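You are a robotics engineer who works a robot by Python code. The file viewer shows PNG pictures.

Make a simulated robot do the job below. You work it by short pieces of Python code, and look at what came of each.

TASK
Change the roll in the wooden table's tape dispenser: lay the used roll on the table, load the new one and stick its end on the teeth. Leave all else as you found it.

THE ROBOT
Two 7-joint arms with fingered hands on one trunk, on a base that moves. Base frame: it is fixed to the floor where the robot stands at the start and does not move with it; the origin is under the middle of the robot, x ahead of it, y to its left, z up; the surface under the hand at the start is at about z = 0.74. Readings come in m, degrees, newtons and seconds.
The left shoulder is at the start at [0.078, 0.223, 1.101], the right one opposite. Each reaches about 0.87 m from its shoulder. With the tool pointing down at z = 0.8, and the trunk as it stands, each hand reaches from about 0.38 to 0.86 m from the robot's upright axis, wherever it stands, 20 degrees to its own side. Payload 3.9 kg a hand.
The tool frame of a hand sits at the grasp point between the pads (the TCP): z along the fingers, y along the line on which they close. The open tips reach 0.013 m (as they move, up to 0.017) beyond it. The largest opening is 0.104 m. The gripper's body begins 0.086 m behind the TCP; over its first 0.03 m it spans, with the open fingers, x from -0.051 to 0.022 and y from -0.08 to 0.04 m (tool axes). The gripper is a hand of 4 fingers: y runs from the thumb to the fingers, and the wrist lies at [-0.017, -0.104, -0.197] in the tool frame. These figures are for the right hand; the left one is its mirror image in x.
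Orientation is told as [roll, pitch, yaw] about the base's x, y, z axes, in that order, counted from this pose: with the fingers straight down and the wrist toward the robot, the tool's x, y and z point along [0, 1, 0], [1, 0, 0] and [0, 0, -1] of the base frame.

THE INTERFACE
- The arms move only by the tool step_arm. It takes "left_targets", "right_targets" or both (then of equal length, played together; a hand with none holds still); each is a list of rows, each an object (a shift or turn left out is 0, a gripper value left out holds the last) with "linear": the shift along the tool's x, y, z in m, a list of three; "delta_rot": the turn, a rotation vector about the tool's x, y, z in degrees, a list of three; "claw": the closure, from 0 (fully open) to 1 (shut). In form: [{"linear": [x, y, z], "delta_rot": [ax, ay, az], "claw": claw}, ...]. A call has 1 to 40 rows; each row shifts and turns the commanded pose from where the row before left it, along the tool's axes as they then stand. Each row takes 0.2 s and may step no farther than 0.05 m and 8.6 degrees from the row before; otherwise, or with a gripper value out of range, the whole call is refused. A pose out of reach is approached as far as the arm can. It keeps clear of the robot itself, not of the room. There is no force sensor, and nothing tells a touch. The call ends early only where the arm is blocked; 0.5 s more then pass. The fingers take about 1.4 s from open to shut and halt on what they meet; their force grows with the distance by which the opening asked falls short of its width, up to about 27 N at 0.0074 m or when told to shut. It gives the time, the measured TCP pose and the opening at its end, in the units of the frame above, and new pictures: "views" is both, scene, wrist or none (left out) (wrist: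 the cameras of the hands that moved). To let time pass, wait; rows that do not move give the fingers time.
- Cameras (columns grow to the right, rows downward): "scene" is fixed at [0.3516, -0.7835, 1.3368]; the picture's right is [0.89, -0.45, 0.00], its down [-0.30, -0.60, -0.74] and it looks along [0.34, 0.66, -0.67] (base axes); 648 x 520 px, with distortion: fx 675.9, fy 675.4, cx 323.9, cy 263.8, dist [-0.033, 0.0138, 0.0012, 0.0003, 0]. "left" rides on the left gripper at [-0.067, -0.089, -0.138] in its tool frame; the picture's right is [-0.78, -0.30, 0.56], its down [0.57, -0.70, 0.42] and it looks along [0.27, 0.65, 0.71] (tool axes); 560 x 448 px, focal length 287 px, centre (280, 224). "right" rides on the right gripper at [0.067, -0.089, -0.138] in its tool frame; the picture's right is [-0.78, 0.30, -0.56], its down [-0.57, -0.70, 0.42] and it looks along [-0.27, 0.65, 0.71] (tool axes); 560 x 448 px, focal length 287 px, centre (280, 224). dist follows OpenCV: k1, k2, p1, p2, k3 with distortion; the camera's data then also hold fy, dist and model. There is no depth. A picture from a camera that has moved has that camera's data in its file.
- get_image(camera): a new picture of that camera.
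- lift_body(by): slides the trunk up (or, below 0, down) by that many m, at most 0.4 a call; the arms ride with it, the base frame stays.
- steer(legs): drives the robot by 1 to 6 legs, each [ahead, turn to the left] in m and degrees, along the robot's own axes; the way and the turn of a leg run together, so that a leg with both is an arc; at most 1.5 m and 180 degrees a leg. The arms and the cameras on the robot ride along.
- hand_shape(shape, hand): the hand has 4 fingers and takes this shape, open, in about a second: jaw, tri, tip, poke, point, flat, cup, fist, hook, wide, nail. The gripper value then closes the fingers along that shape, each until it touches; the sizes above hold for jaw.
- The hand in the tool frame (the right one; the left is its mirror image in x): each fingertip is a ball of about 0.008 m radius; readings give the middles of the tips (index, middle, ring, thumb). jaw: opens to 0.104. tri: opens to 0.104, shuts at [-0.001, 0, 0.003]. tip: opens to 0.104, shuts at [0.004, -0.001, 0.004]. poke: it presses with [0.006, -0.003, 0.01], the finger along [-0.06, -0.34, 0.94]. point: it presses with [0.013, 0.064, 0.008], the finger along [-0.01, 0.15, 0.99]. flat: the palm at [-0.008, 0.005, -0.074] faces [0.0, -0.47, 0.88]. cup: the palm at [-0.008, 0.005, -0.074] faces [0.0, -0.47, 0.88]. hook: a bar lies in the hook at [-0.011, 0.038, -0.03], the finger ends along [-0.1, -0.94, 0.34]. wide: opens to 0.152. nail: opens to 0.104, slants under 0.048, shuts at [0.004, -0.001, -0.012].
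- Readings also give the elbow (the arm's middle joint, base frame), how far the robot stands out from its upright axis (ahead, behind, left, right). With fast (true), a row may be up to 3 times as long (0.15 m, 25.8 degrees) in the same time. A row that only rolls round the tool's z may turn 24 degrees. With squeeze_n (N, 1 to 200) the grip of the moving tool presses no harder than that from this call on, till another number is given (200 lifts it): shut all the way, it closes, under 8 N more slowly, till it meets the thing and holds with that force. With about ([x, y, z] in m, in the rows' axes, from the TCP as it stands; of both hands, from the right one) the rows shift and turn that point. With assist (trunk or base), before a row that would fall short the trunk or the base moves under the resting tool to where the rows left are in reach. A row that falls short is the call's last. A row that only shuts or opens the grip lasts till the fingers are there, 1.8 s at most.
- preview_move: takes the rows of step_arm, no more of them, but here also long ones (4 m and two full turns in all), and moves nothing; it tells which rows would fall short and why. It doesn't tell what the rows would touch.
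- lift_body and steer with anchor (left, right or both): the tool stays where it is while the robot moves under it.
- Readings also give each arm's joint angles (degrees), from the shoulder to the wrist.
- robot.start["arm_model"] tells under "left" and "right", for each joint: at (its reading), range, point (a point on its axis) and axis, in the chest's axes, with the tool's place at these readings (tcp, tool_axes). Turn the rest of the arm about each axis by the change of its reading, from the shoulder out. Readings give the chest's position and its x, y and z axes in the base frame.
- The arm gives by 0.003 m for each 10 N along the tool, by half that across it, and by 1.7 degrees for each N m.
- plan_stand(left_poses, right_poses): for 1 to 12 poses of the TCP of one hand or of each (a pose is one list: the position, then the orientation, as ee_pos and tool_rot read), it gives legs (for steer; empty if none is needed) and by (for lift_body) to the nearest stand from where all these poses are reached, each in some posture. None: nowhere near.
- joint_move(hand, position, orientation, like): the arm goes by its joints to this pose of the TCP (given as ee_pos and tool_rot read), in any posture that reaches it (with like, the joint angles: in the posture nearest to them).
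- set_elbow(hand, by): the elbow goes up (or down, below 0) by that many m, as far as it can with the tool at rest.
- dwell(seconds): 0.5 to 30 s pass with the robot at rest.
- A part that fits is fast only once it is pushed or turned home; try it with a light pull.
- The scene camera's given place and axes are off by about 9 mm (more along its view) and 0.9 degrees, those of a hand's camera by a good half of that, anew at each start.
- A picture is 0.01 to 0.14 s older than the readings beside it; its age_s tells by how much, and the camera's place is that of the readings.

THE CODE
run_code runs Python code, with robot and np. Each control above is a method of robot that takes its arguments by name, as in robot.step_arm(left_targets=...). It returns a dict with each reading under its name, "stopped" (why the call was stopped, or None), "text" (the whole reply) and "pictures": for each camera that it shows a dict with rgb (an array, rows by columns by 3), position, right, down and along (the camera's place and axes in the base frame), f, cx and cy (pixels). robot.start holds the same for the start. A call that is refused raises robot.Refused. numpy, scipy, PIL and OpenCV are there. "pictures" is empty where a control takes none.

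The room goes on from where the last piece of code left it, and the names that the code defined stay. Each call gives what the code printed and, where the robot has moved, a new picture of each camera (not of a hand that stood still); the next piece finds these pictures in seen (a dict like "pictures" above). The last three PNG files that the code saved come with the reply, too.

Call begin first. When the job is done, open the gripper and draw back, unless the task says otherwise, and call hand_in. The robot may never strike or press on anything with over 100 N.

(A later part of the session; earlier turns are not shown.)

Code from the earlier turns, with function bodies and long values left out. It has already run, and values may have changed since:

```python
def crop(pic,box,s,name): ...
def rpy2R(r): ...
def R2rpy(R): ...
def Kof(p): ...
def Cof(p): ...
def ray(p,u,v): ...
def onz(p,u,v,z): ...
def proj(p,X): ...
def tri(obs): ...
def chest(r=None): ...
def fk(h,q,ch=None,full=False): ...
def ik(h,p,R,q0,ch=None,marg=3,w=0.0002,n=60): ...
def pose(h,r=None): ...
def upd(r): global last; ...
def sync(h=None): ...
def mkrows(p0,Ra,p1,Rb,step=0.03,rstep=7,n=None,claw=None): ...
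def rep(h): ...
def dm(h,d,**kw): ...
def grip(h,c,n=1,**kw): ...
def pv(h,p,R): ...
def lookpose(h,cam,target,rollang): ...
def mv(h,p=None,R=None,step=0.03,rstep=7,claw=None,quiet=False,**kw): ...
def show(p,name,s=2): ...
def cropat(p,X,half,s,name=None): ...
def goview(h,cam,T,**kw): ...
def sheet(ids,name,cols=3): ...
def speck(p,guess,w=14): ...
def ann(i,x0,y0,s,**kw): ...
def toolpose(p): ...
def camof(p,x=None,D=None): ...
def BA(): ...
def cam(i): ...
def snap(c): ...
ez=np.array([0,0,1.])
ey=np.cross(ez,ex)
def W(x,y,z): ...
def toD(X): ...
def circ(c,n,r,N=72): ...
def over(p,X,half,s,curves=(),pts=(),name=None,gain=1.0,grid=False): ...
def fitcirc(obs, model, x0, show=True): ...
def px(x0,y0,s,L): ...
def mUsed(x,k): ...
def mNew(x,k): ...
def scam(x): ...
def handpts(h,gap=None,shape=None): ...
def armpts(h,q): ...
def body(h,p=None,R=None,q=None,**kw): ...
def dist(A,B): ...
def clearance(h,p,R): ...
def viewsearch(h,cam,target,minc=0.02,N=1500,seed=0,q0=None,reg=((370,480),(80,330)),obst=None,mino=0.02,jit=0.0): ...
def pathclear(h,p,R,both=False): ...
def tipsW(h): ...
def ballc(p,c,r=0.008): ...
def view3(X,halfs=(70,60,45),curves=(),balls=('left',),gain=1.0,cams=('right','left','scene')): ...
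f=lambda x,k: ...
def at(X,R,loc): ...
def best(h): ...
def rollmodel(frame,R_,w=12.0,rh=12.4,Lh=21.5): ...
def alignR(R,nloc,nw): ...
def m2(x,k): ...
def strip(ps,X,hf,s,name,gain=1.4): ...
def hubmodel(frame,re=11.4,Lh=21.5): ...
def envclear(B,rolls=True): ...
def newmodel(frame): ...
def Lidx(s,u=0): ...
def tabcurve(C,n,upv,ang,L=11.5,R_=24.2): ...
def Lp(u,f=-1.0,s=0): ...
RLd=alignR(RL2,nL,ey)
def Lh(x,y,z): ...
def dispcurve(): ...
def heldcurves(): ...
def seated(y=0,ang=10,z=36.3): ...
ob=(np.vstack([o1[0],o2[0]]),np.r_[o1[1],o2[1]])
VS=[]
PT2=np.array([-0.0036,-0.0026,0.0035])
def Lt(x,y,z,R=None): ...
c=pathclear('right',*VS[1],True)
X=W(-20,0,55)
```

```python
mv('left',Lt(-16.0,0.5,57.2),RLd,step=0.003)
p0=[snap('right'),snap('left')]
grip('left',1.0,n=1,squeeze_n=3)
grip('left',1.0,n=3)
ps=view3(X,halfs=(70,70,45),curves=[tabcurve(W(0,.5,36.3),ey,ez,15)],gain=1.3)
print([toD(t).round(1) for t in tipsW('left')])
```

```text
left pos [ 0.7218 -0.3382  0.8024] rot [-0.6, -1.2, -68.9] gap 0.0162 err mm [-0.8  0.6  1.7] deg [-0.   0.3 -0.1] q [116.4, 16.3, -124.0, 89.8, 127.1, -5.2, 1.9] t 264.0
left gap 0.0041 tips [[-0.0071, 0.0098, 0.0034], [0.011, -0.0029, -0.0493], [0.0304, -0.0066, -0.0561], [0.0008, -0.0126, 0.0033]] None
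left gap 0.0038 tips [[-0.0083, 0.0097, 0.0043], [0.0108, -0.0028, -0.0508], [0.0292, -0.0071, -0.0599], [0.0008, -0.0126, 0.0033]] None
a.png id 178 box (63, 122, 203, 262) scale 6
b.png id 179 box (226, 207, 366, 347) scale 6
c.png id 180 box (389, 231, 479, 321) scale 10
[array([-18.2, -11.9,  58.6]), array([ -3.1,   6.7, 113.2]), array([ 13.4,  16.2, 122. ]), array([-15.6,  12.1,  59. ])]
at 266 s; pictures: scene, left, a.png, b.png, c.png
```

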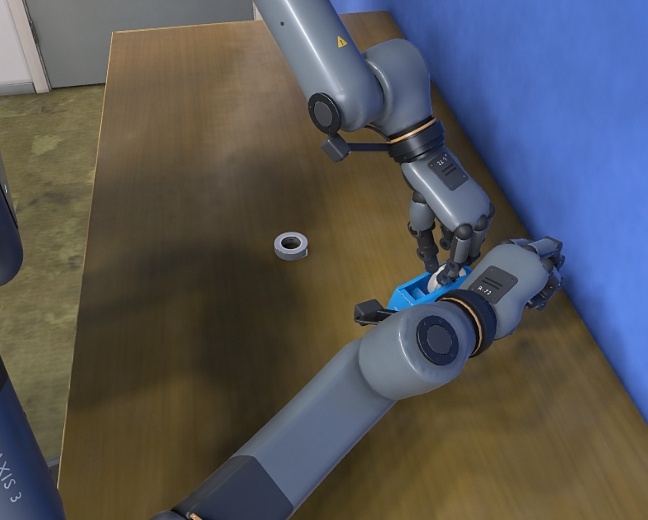

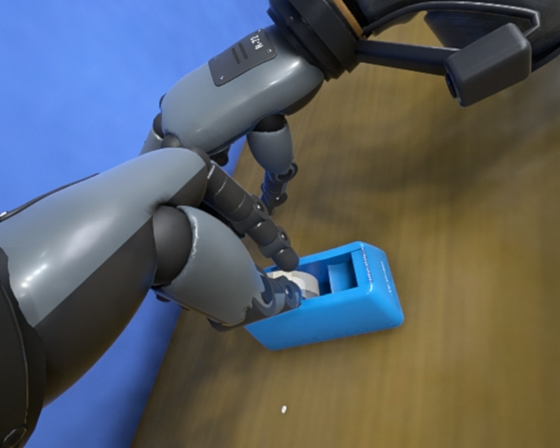

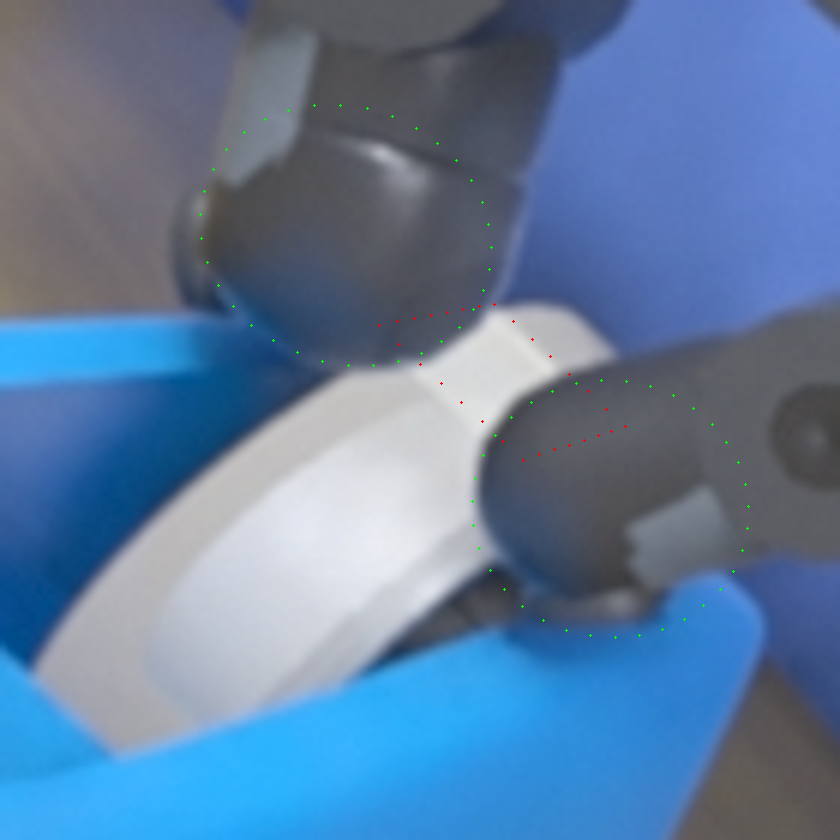

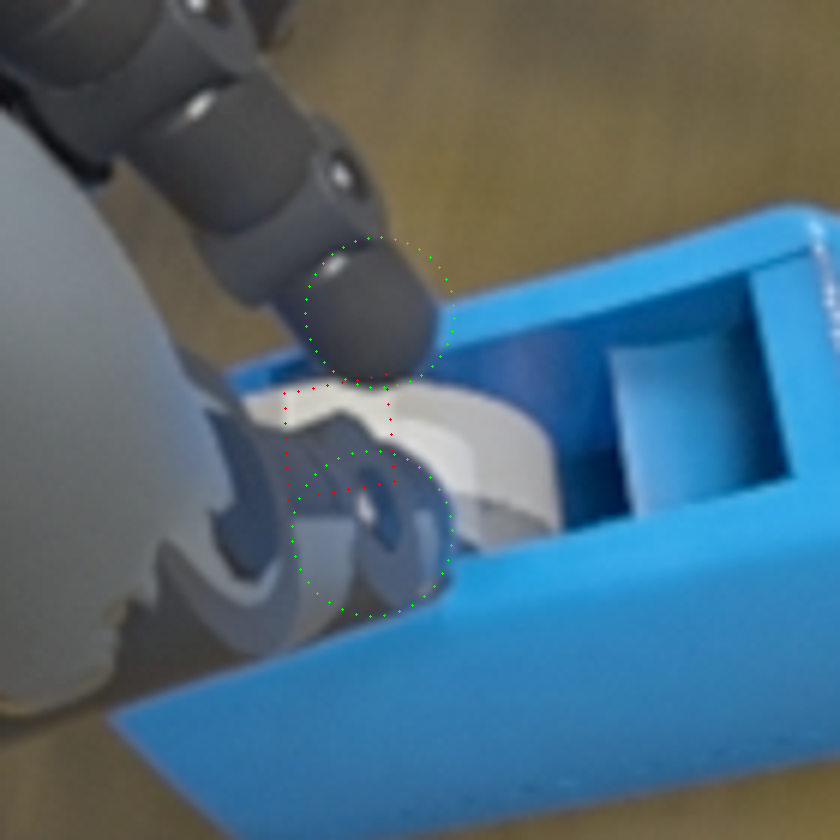

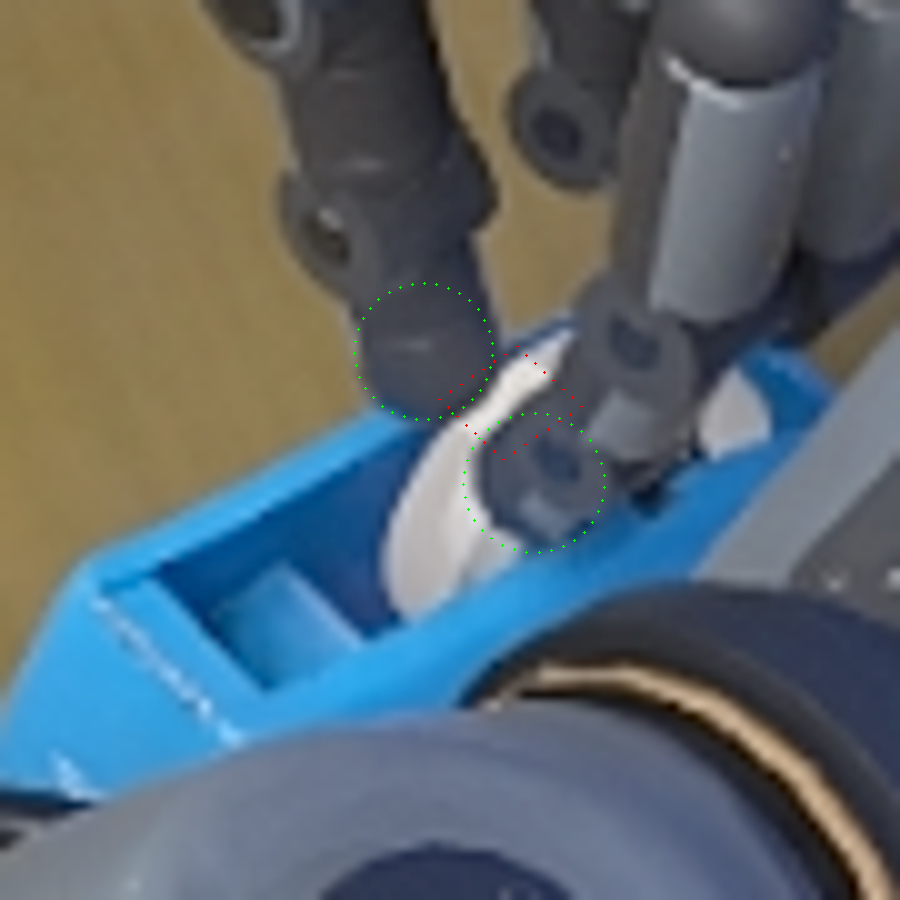

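```python
strip([[p0[0],p0[1]],[ps[0],ps[1]]],W(-15,0,55),(45,45),(7,7),'a.png',gain=1.0)
over(ps[0],X,70,6,seated(0.5,15),name='b.png',gain=1.0)
over(p0[0],X,70,6,seated(0.5,15),name='c.png',gain=1.0)
```

```text
b.png id 178 box (63, 122, 203, 262) scale 6
c.png id 176 box (62, 121, 202, 261) scale 6
at 266 s; pictures: a.png, b.png, c.png
```

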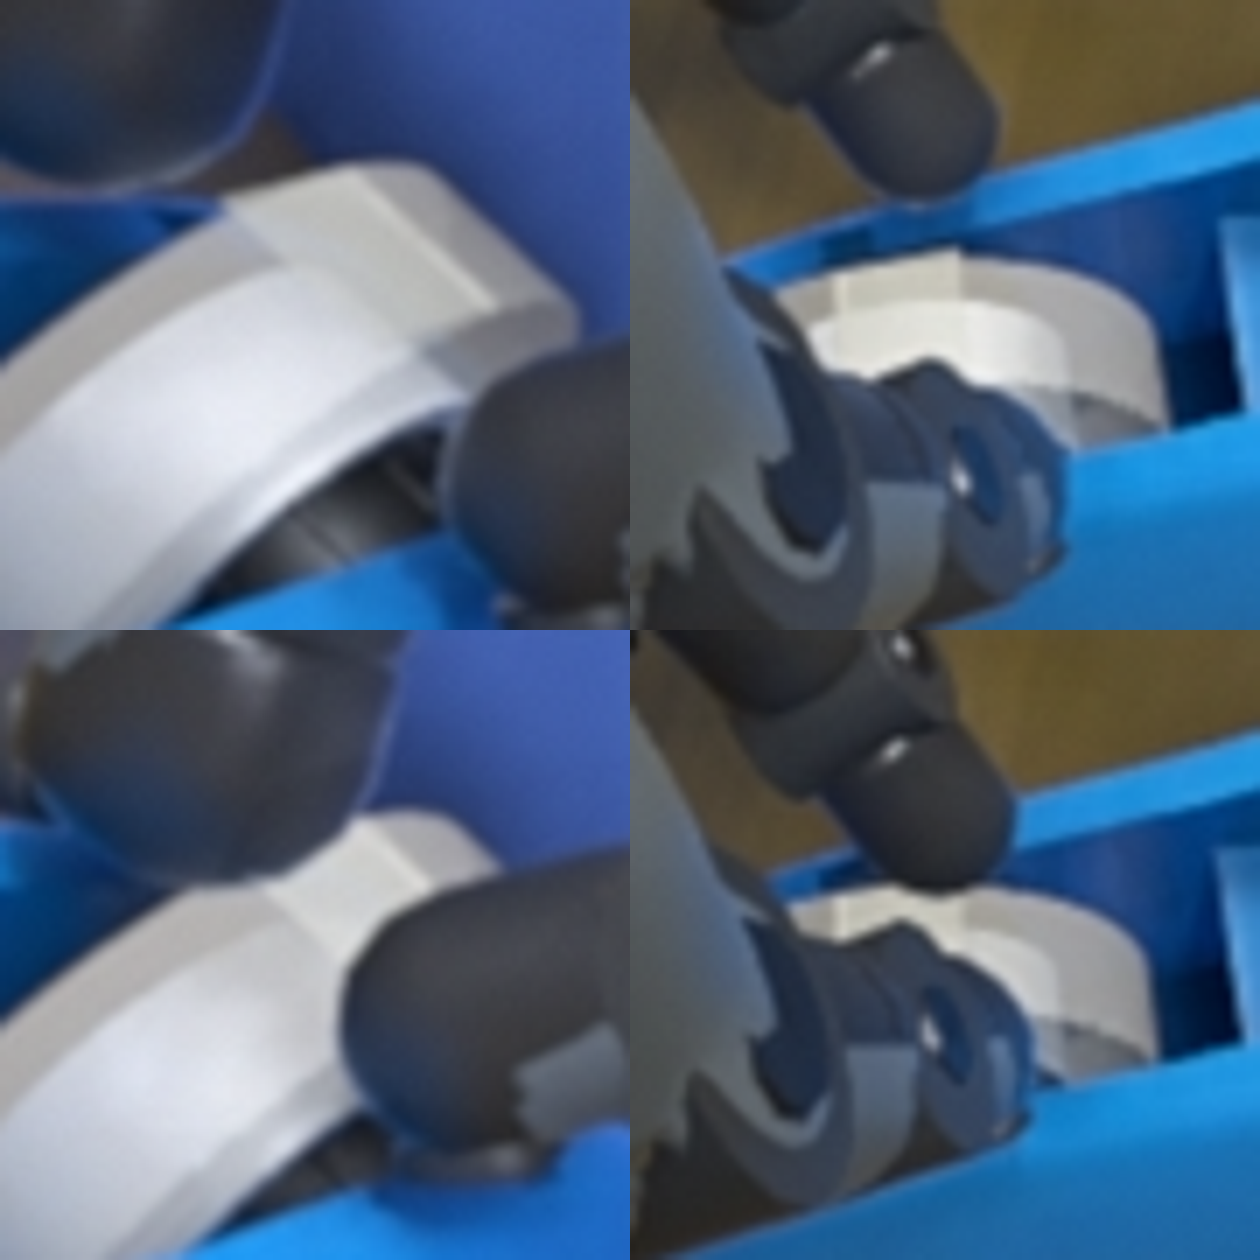

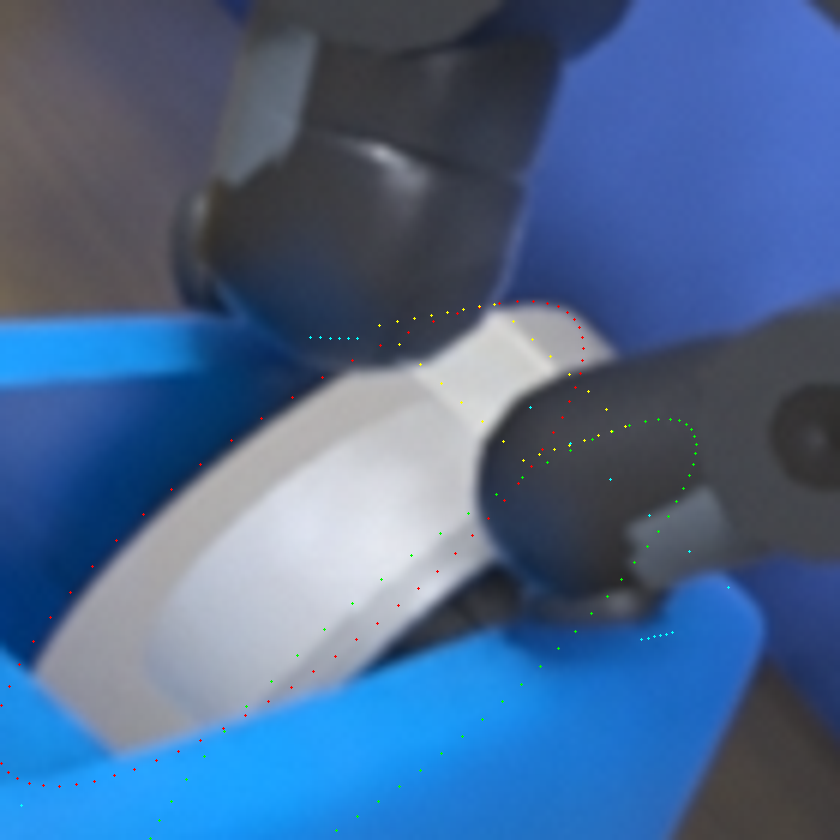

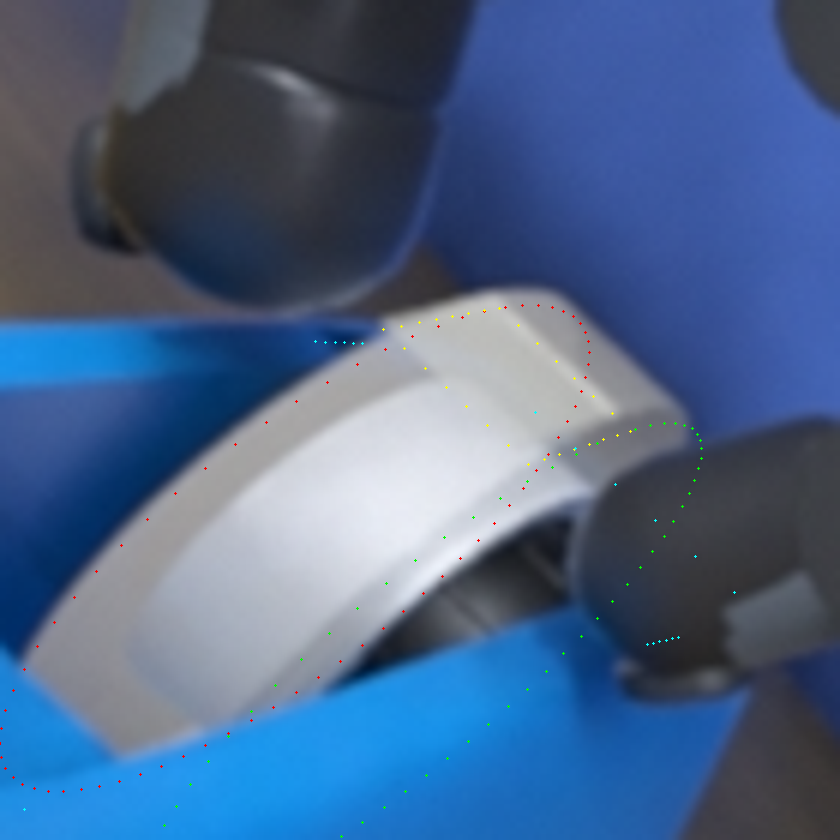

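```python
mv('left',Lt(-20.0,0.5,57.2),RLd,step=0.002)
grip('left',1.0,n=2)
ps1=view3(X,halfs=(70,70,45),curves=[tabcurve(W(0,.5,36.3),ey,ez,15)],gain=1.2)
print([toD(t).round(1) for t in tipsW('left')])
```

```text
left pos [ 0.717  -0.3389  0.8021] rot [-0.6, -1.2, -68.9] gap 0.0034 err mm [-1.6  0.2  1.4] deg [-0.   0.3 -0.1] q [117.5, 15.8, -124.8, 90.7, 127.6, -4.1, 2.6] t 266.7
left gap 0.0036 tips [[-0.0068, 0.0056, 0.0024], [0.0108, -0.0028, -0.0508], [0.0305, -0.0057, -0.0586], [0.0, -0.0075, 0.0031]] None
a.png id 181 box (63, 122, 203, 262) scale 6
b.png id 182 box (219, 209, 359, 349) scale 6
c.png id 183 box (389, 231, 479, 321) scale 10
[array([-22.5,  -7.9,  59.9]), array([ -7.7,   6.3, 112.7]), array([ 10.4,  14.8, 120.2]), array([-19.6,   6.6,  58.8])]
at 267 s; pictures: scene, left, a.png, b.png, c.png
```

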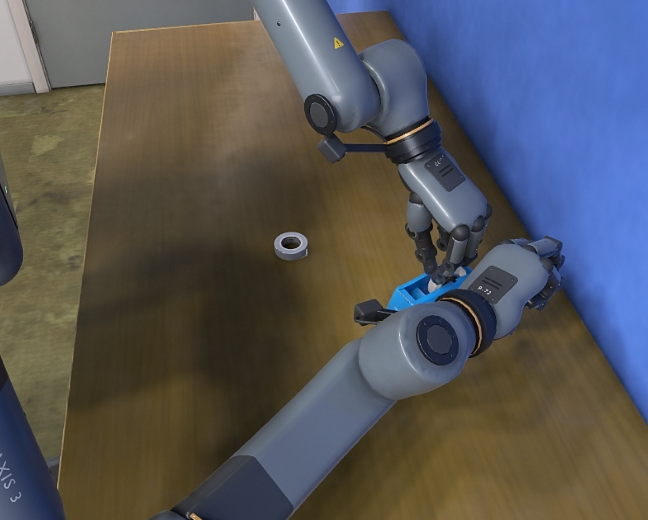

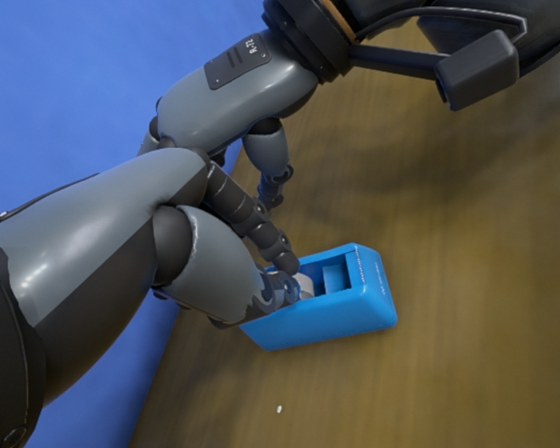

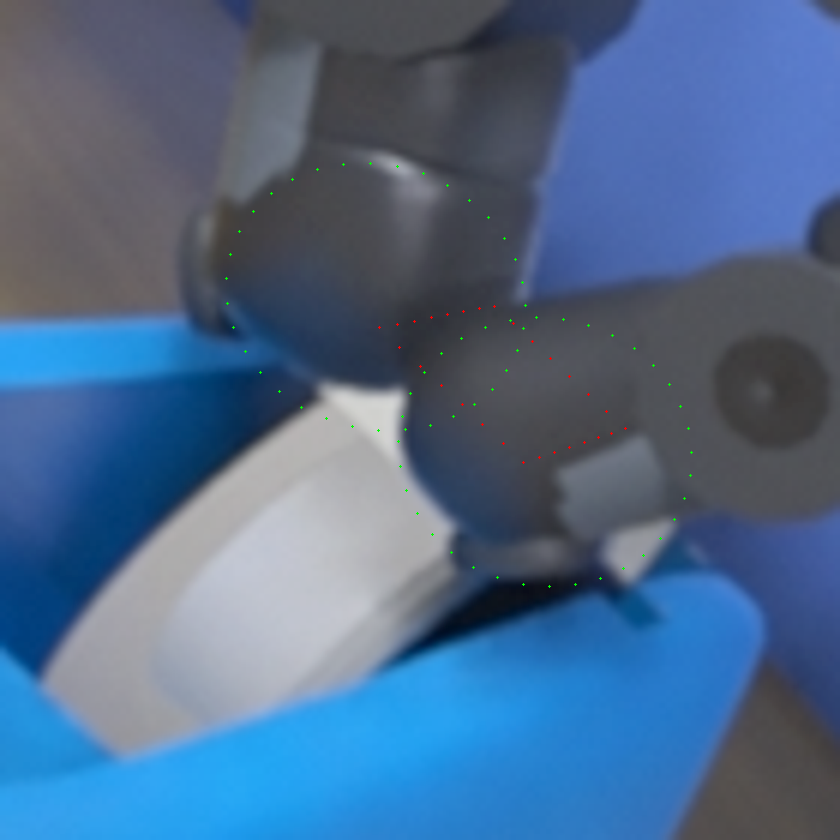

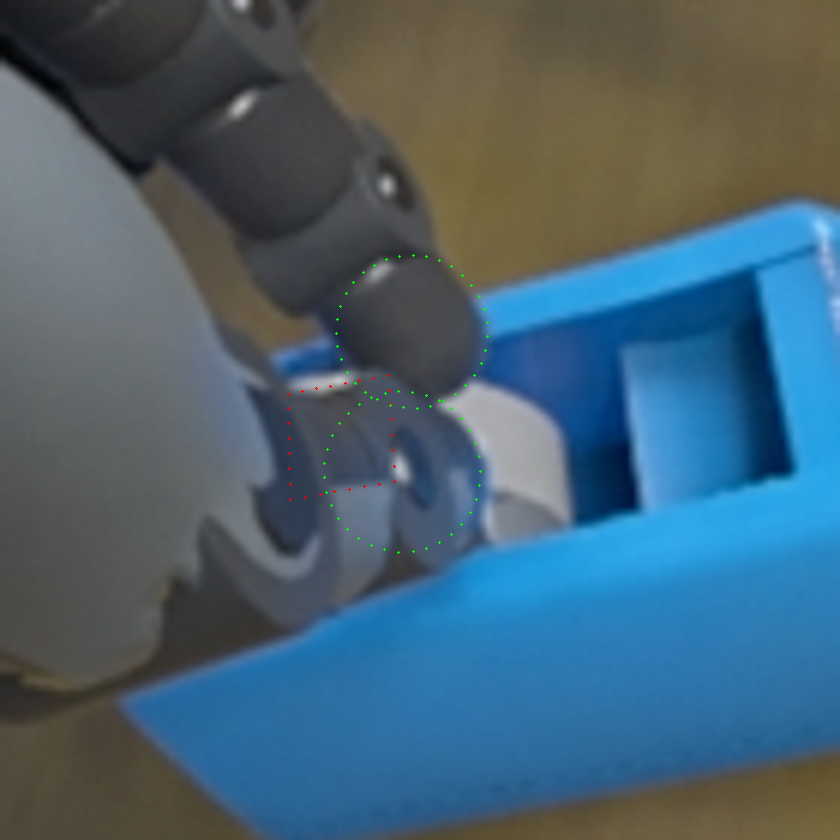

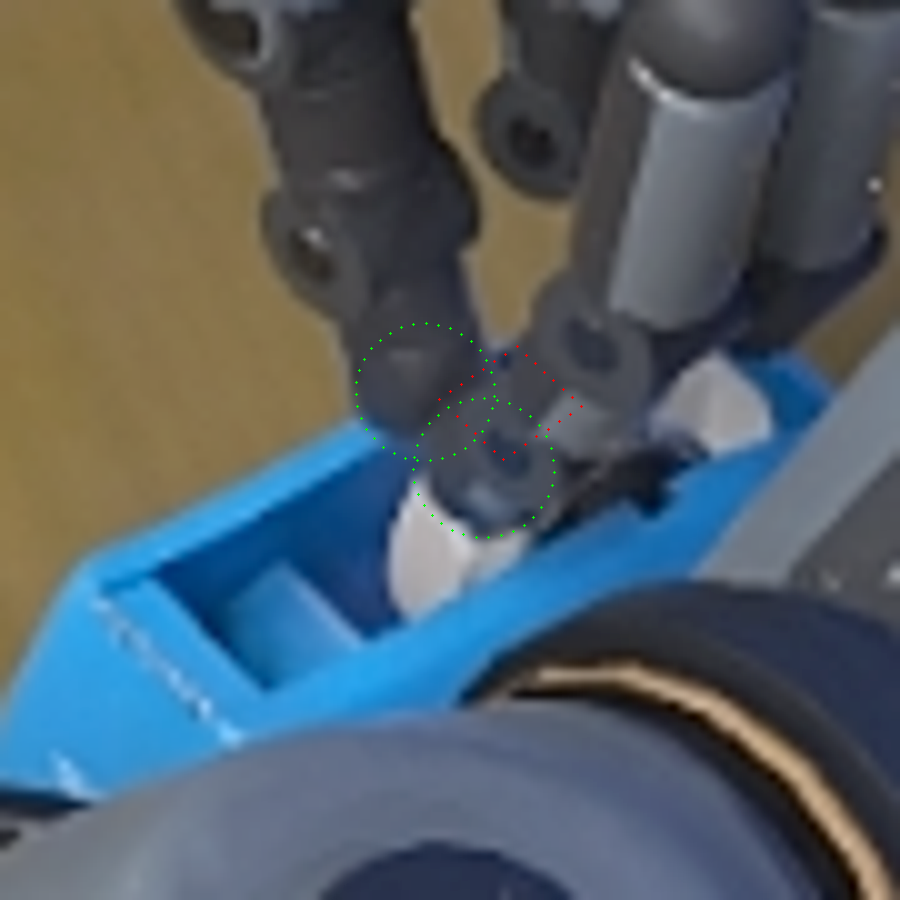

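```python
mv('left',Lt(-26.0,0.5,57.2),RLd,step=0.002)
grip('left',1.0,n=1)
ps2=view3(X,halfs=(70,70,45),curves=[tabcurve(W(0,.5,36.3),ey,ez,25)],gain=1.2)
print([toD(t).round(1) for t in tipsW('left')])
```

```text
left pos [ 0.7117 -0.3395  0.8008] rot [-0.6, -1.2, -68.9] gap 0.0028 err mm [-1.   0.1  0.1] deg [-0.   0.3 -0.1] q [118.9, 15.1, -125.9, 91.9, 128.3, -2.5, 3.4] t 268.3
left gap 0.0 tips [[-0.007, 0.0031, 0.005], [0.0108, -0.0046, -0.0477], [0.0308, -0.0072, -0.0564], [0.0011, -0.0076, 0.003]] None
a.png id 184 box (62, 121, 202, 261) scale 6
b.png id 185 box (211, 211, 351, 351) scale 6
c.png id 186 box (389, 231, 479, 321) scale 10
[array([-28.9,  -5.6,  55.9]), array([-13.8,   8. , 108.3]), array([  4.8,  16.2, 116.7]), array([-24.1,   7. ,  57.6])]
at 269 s; pictures: scene, left, a.png, b.png, c.png
```

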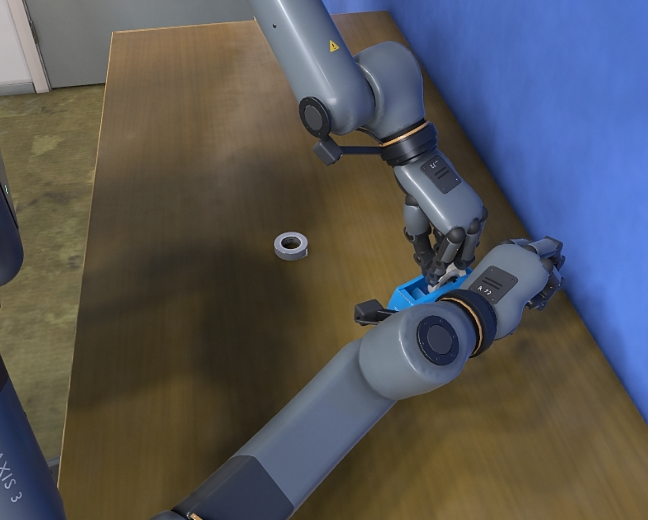

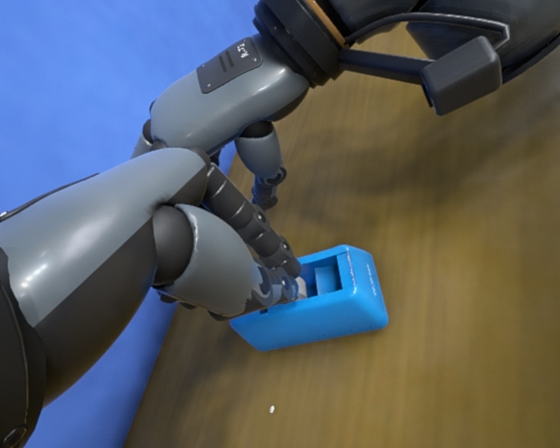

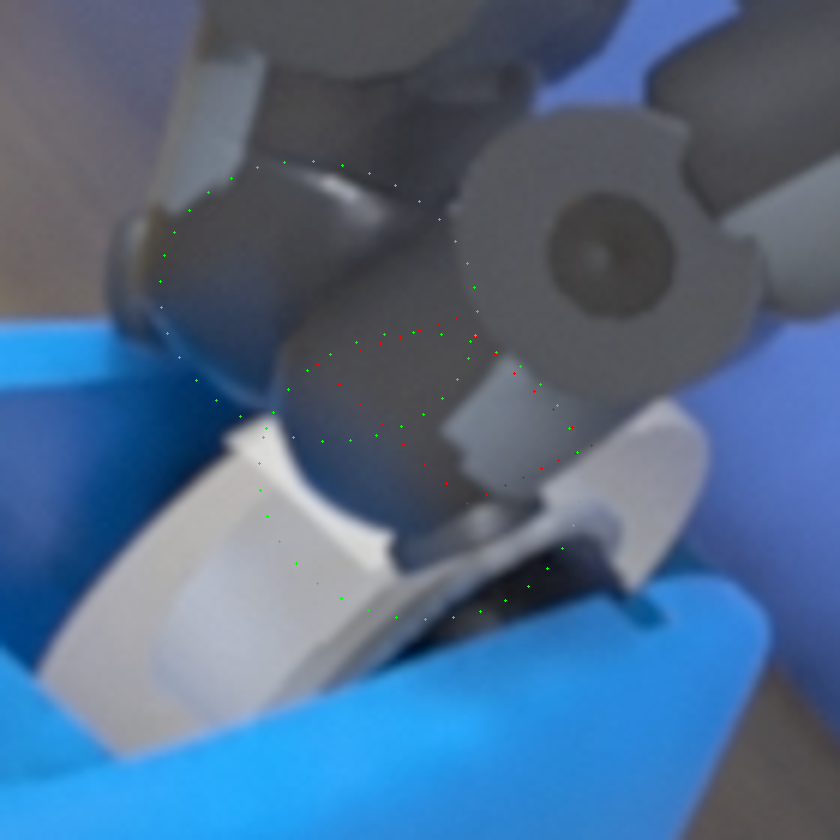

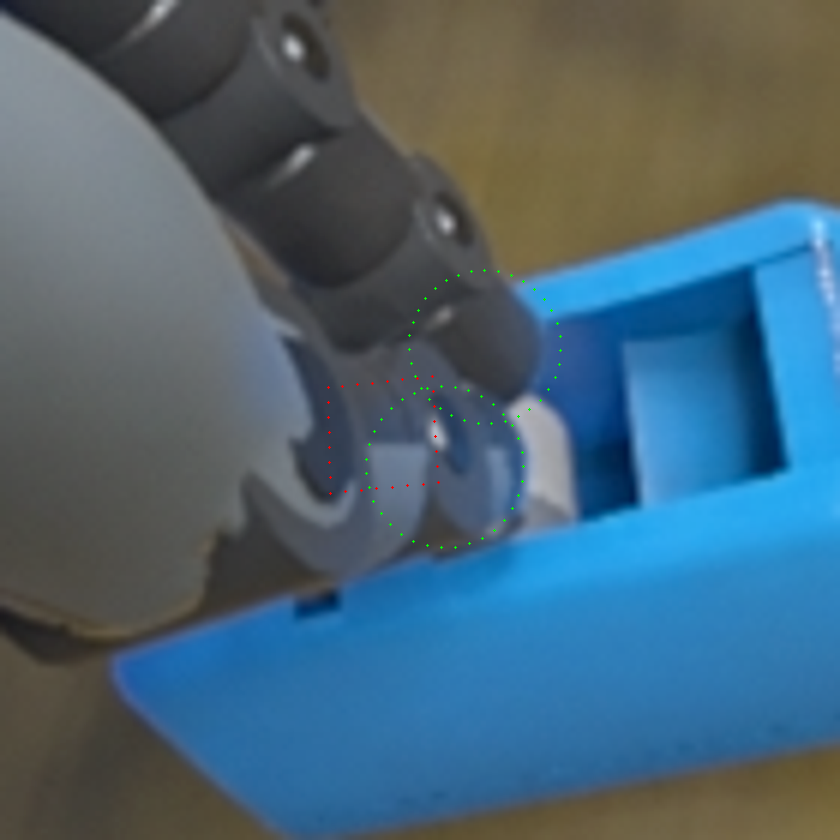

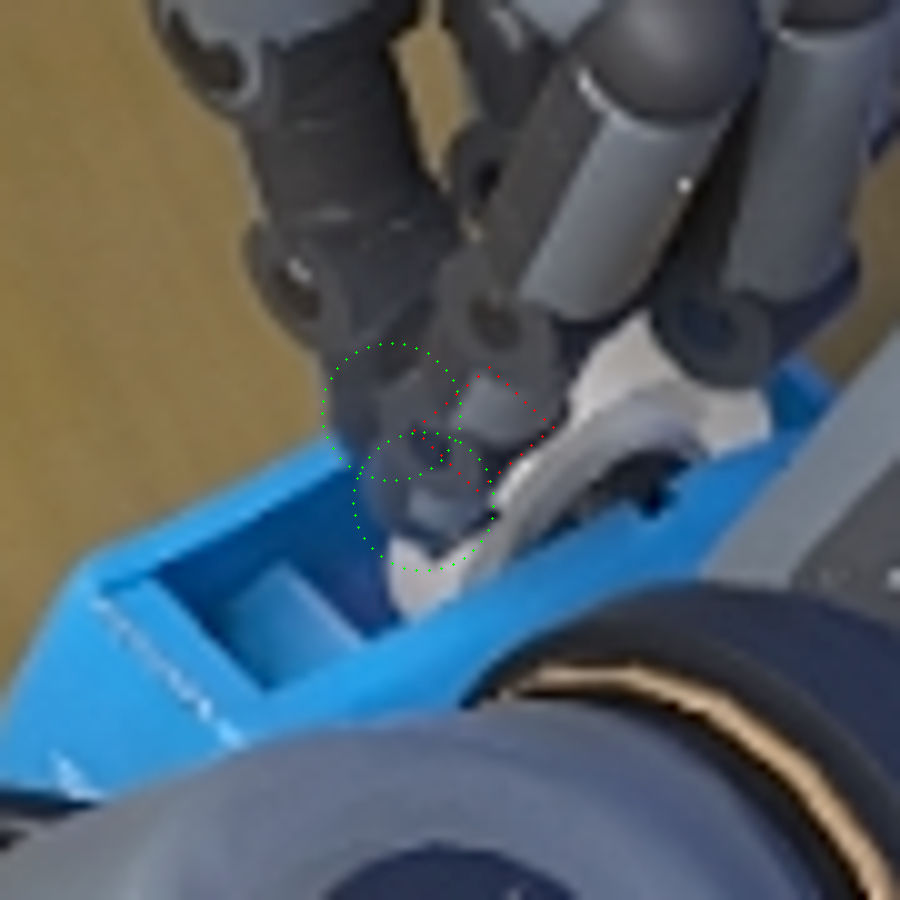

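```python
mv('left',Lt(-28.0,0.5,62.5),RLd,step=0.002)
ps3=view3(X,halfs=(70,70,45),curves=[tabcurve(W(0,.5,36.3),ey,ez,35)],gain=1.2,balls=())
print([toD(t).round(1) for t in tipsW('left')])
```

```text
left pos [ 0.7095 -0.3393  0.8069] rot [-0.6, -1.2, -68.9] gap 0.0 err mm [-1.2  0.5  0.9] deg [-0.   0.3 -0.1] q [119.9, 15.4, -125.8, 92.8, 128.5, -2.6, 3.8] t 270.4
a.png id 187 box (62, 121, 202, 261) scale 6
b.png id 188 box (214, 214, 354, 354) scale 6
c.png id 189 box (389, 231, 479, 321) scale 10
[array([-30.8,  -5.3,  62. ]), array([-14.8,   8.2, 114.2]), array([  2.9,  16.5, 122.8]), array([-25.4,   6.5,  62.4])]
at 271 s; pictures: scene, left, a.png, b.png, c.png
```

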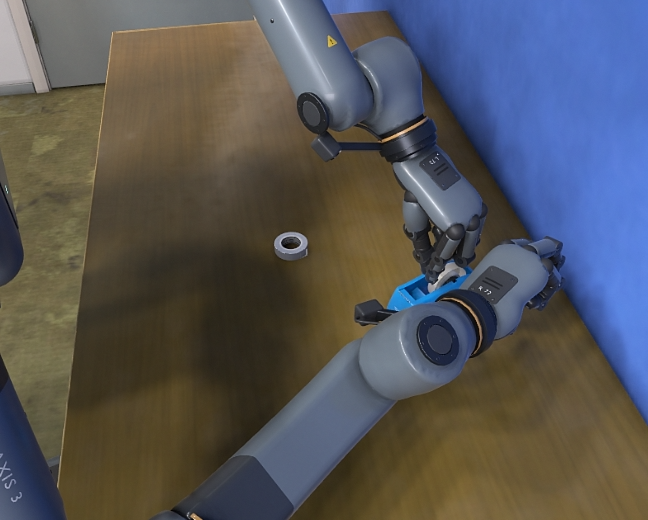

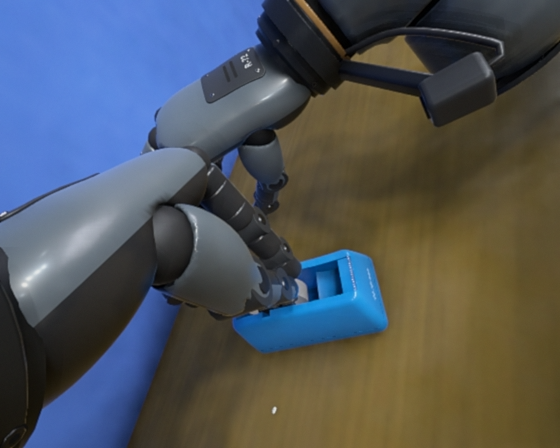

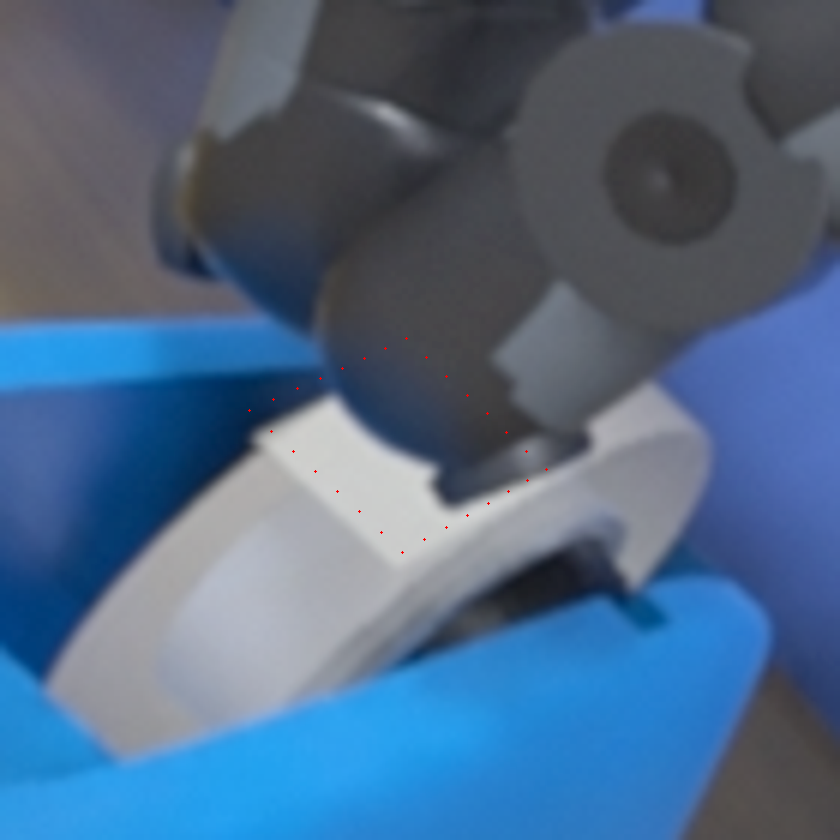

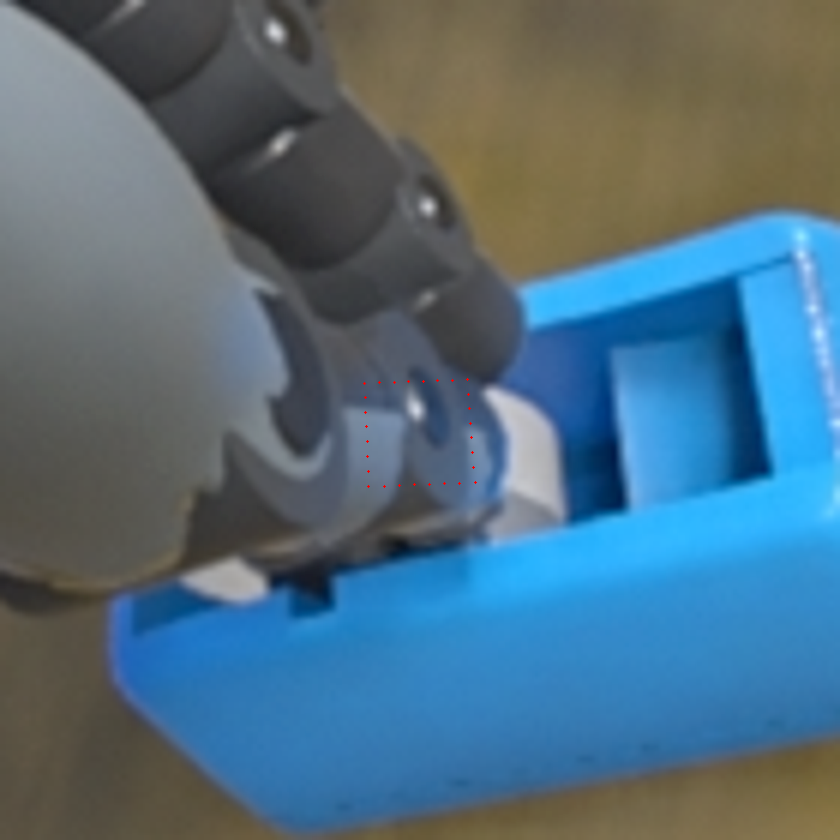

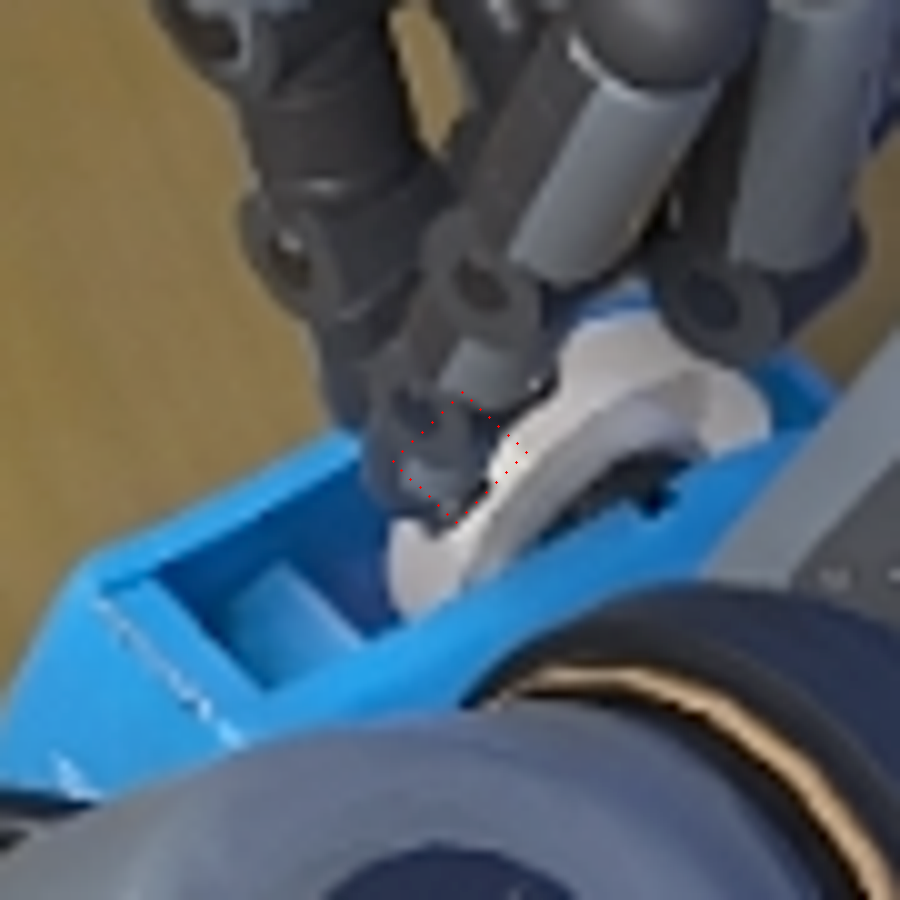

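```python
mv('left',Lt(-26.0,0.5,68),RLd,step=0.004,quiet=True)
grip('left',0.80,n=2,squeeze_n=200)
mv('left',Lt(-8.8,0.5,68),RLd,step=0.006,quiet=True)
pa=snap('right')
mv('left',Lt(-8.8,0.5,58),RLd,step=0.003)
ps4=view3(X,halfs=(70,70,45),curves=[tabcurve(W(0,.5,36.3),ey,ez,38)],gain=1.0)
print([toD(t).round(1) for t in tipsW('left')])
```

```text
left gap 0.0212 tips [[-0.0089, 0.017, 0.0036], [0.0118, -0.0037, -0.0468], [0.0297, -0.0077, -0.0544], [0.0003, -0.0185, 0.0022]] None
left pos [ 0.7295 -0.3363  0.8019] rot [-0.7, -1.1, -68.9] gap 0.0212 err mm [-0.3  1.9  0.4] deg [ 0.   0.4 -0.2] q [114.4, 17.3, -122.3, 88.4, 125.1, -7.2, 1.6] t 277.0
a.png id 191 box (62, 121, 202, 261) scale 6
b.png id 192 box (237, 204, 377, 344) scale 6
c.png id 193 box (389, 231, 479, 321) scale 10
[array([ -8.6, -17.9,  58.7]), array([  5.8,   8.8, 108.5]), array([ 22. ,  17.8, 115.8]), array([-9.6, 18.8, 59.3])]
at 277 s; pictures: scene, left, a.png, b.png, c.png
```

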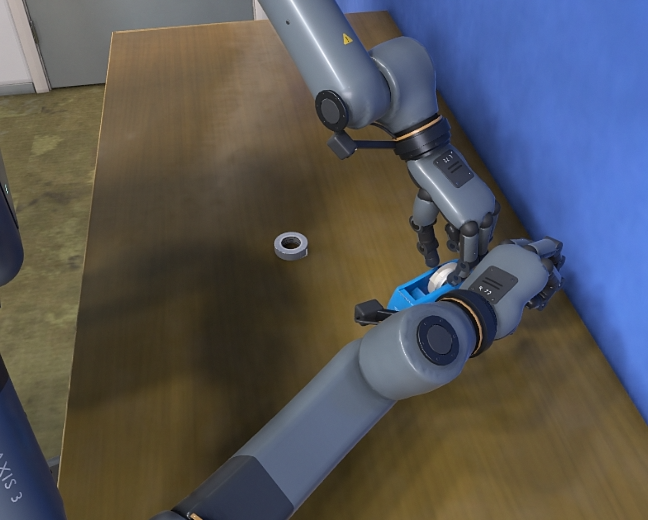

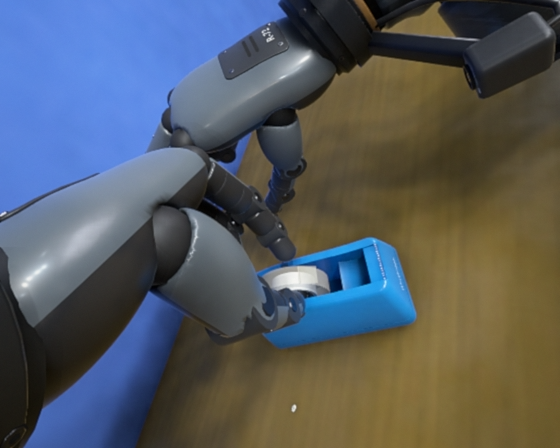

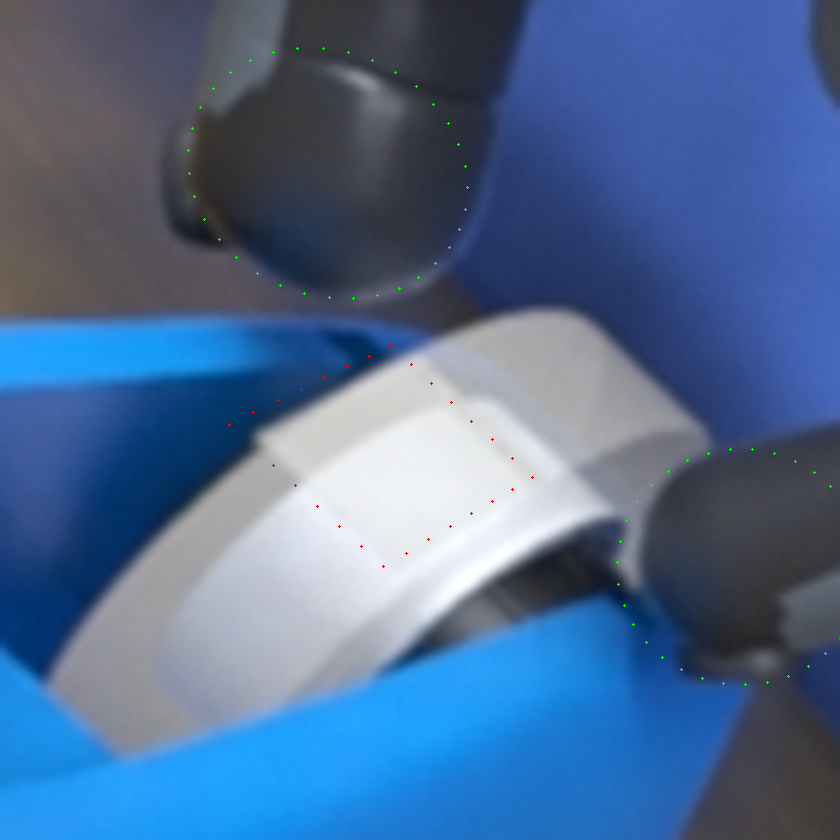

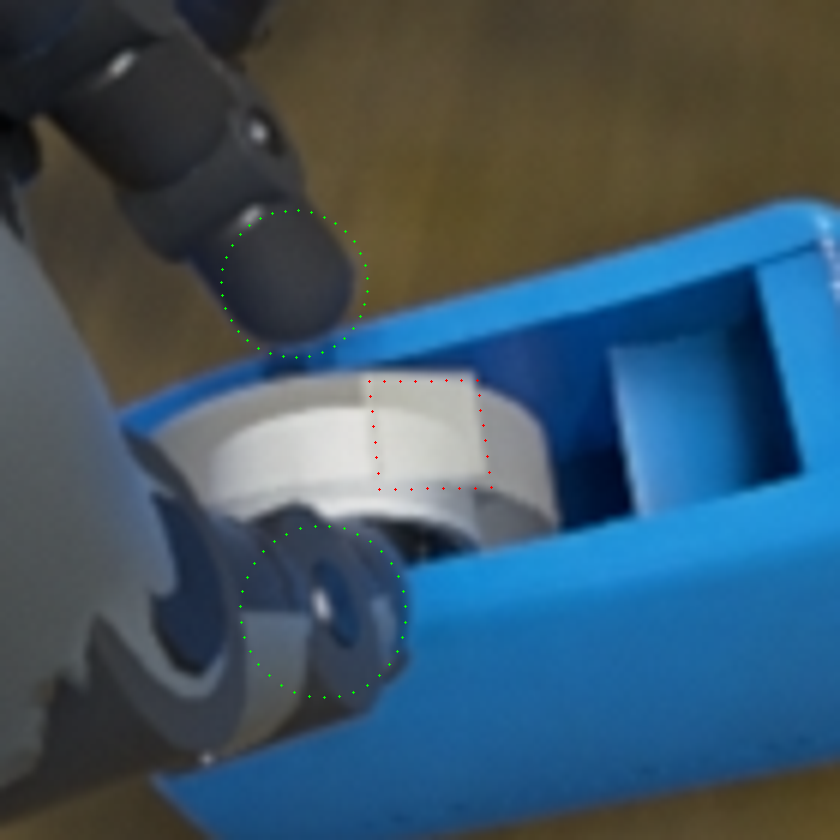

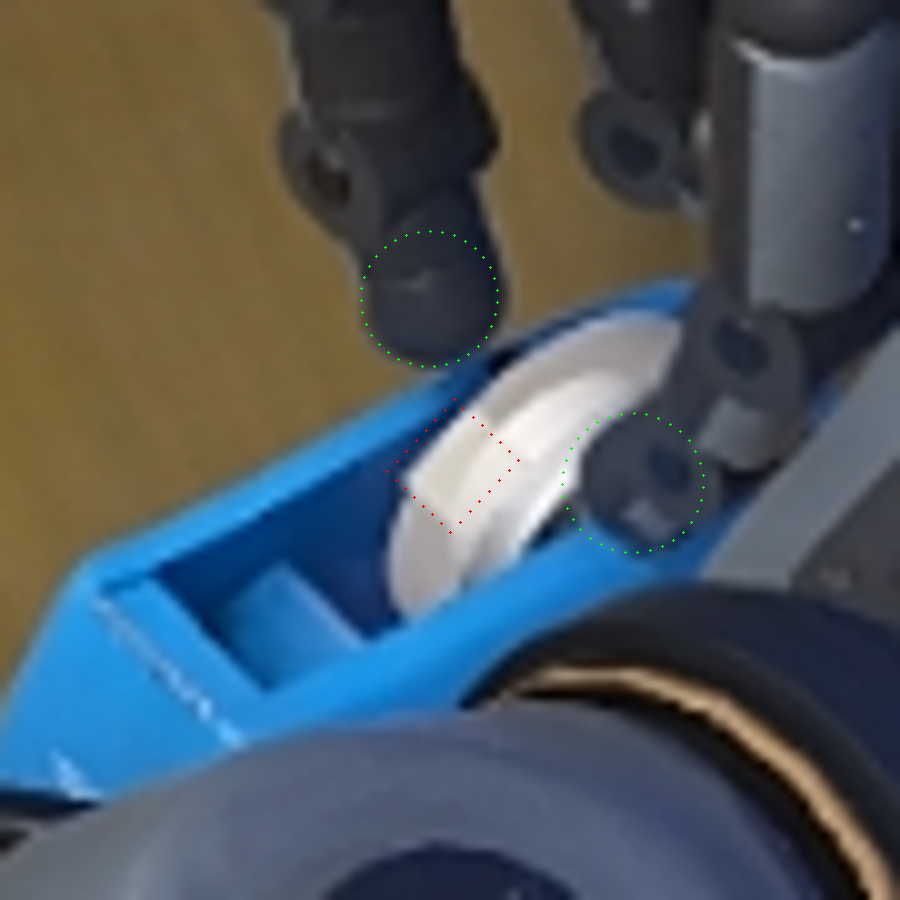

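```python
grip('left',1.0,n=1,squeeze_n=2)
print([toD(t).round(1) for t in tipsW('left')])
pb=[snap('right')]
rad=np.hypot(8.8,58-36.3)
for a in np.linspace(22,-23,7)[1:]:
    a_=np.radians(a)
    mv('left',Lt(-rad*np.sin(a_),0.5,36.3+rad*np.cos(a_)-0.3),RLd,step=0.004,quiet=True)
    pb.append(snap('right'))
rep('left')
grip('left',0.80,n=2,squeeze_n=200)
pb.append(snap('right'))
strip([pb[0:4],pb[4:8]],W(-10,0,52),(55,)*4,(3,)*4,'d.png',gain=1.0)
ps5=view3(X,halfs=(70,70),cams=('right','left'),curves=[tabcurve(W(0,0,36.3),ey,ez,-8)],gain=1.0)
```

```text
left gap 0.0112 tips [[-0.0083, 0.0117, 0.0033], [0.0112, -0.0035, -0.0465], [0.0293, -0.0069, -0.0553], [0.0, -0.0132, 0.0014]] None
[array([ -9.1, -12.4,  59.1]), array([  5.6,   8.8, 108.4]), array([ 22.1,  17.3, 116.9]), array([-8. , 13.9, 60.4])]
left pos [ 0.7467 -0.3353  0.8009] rot [-0.6, -1.2, -68.9] gap 0.01 err mm [-1.   1.3 -0.2] deg [-0.   0.3 -0.1] q [109.7, 18.9, -118.3, 84.2, 123.1, -11.9, -1.5] t 281.8
left gap 0.0212 tips [[-0.0084, 0.0171, 0.0044], [0.0113, -0.0037, -0.0466], [0.0298, -0.0068, -0.0536], [-0.0002, -0.0183, 0.0024]] None
a.png id 202 box (62, 121, 202, 261) scale 6
b.png id 203 box (262, 195, 402, 335) scale 6
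at 283 s; pictures: scene, left, d.png, a.png, b.png
```

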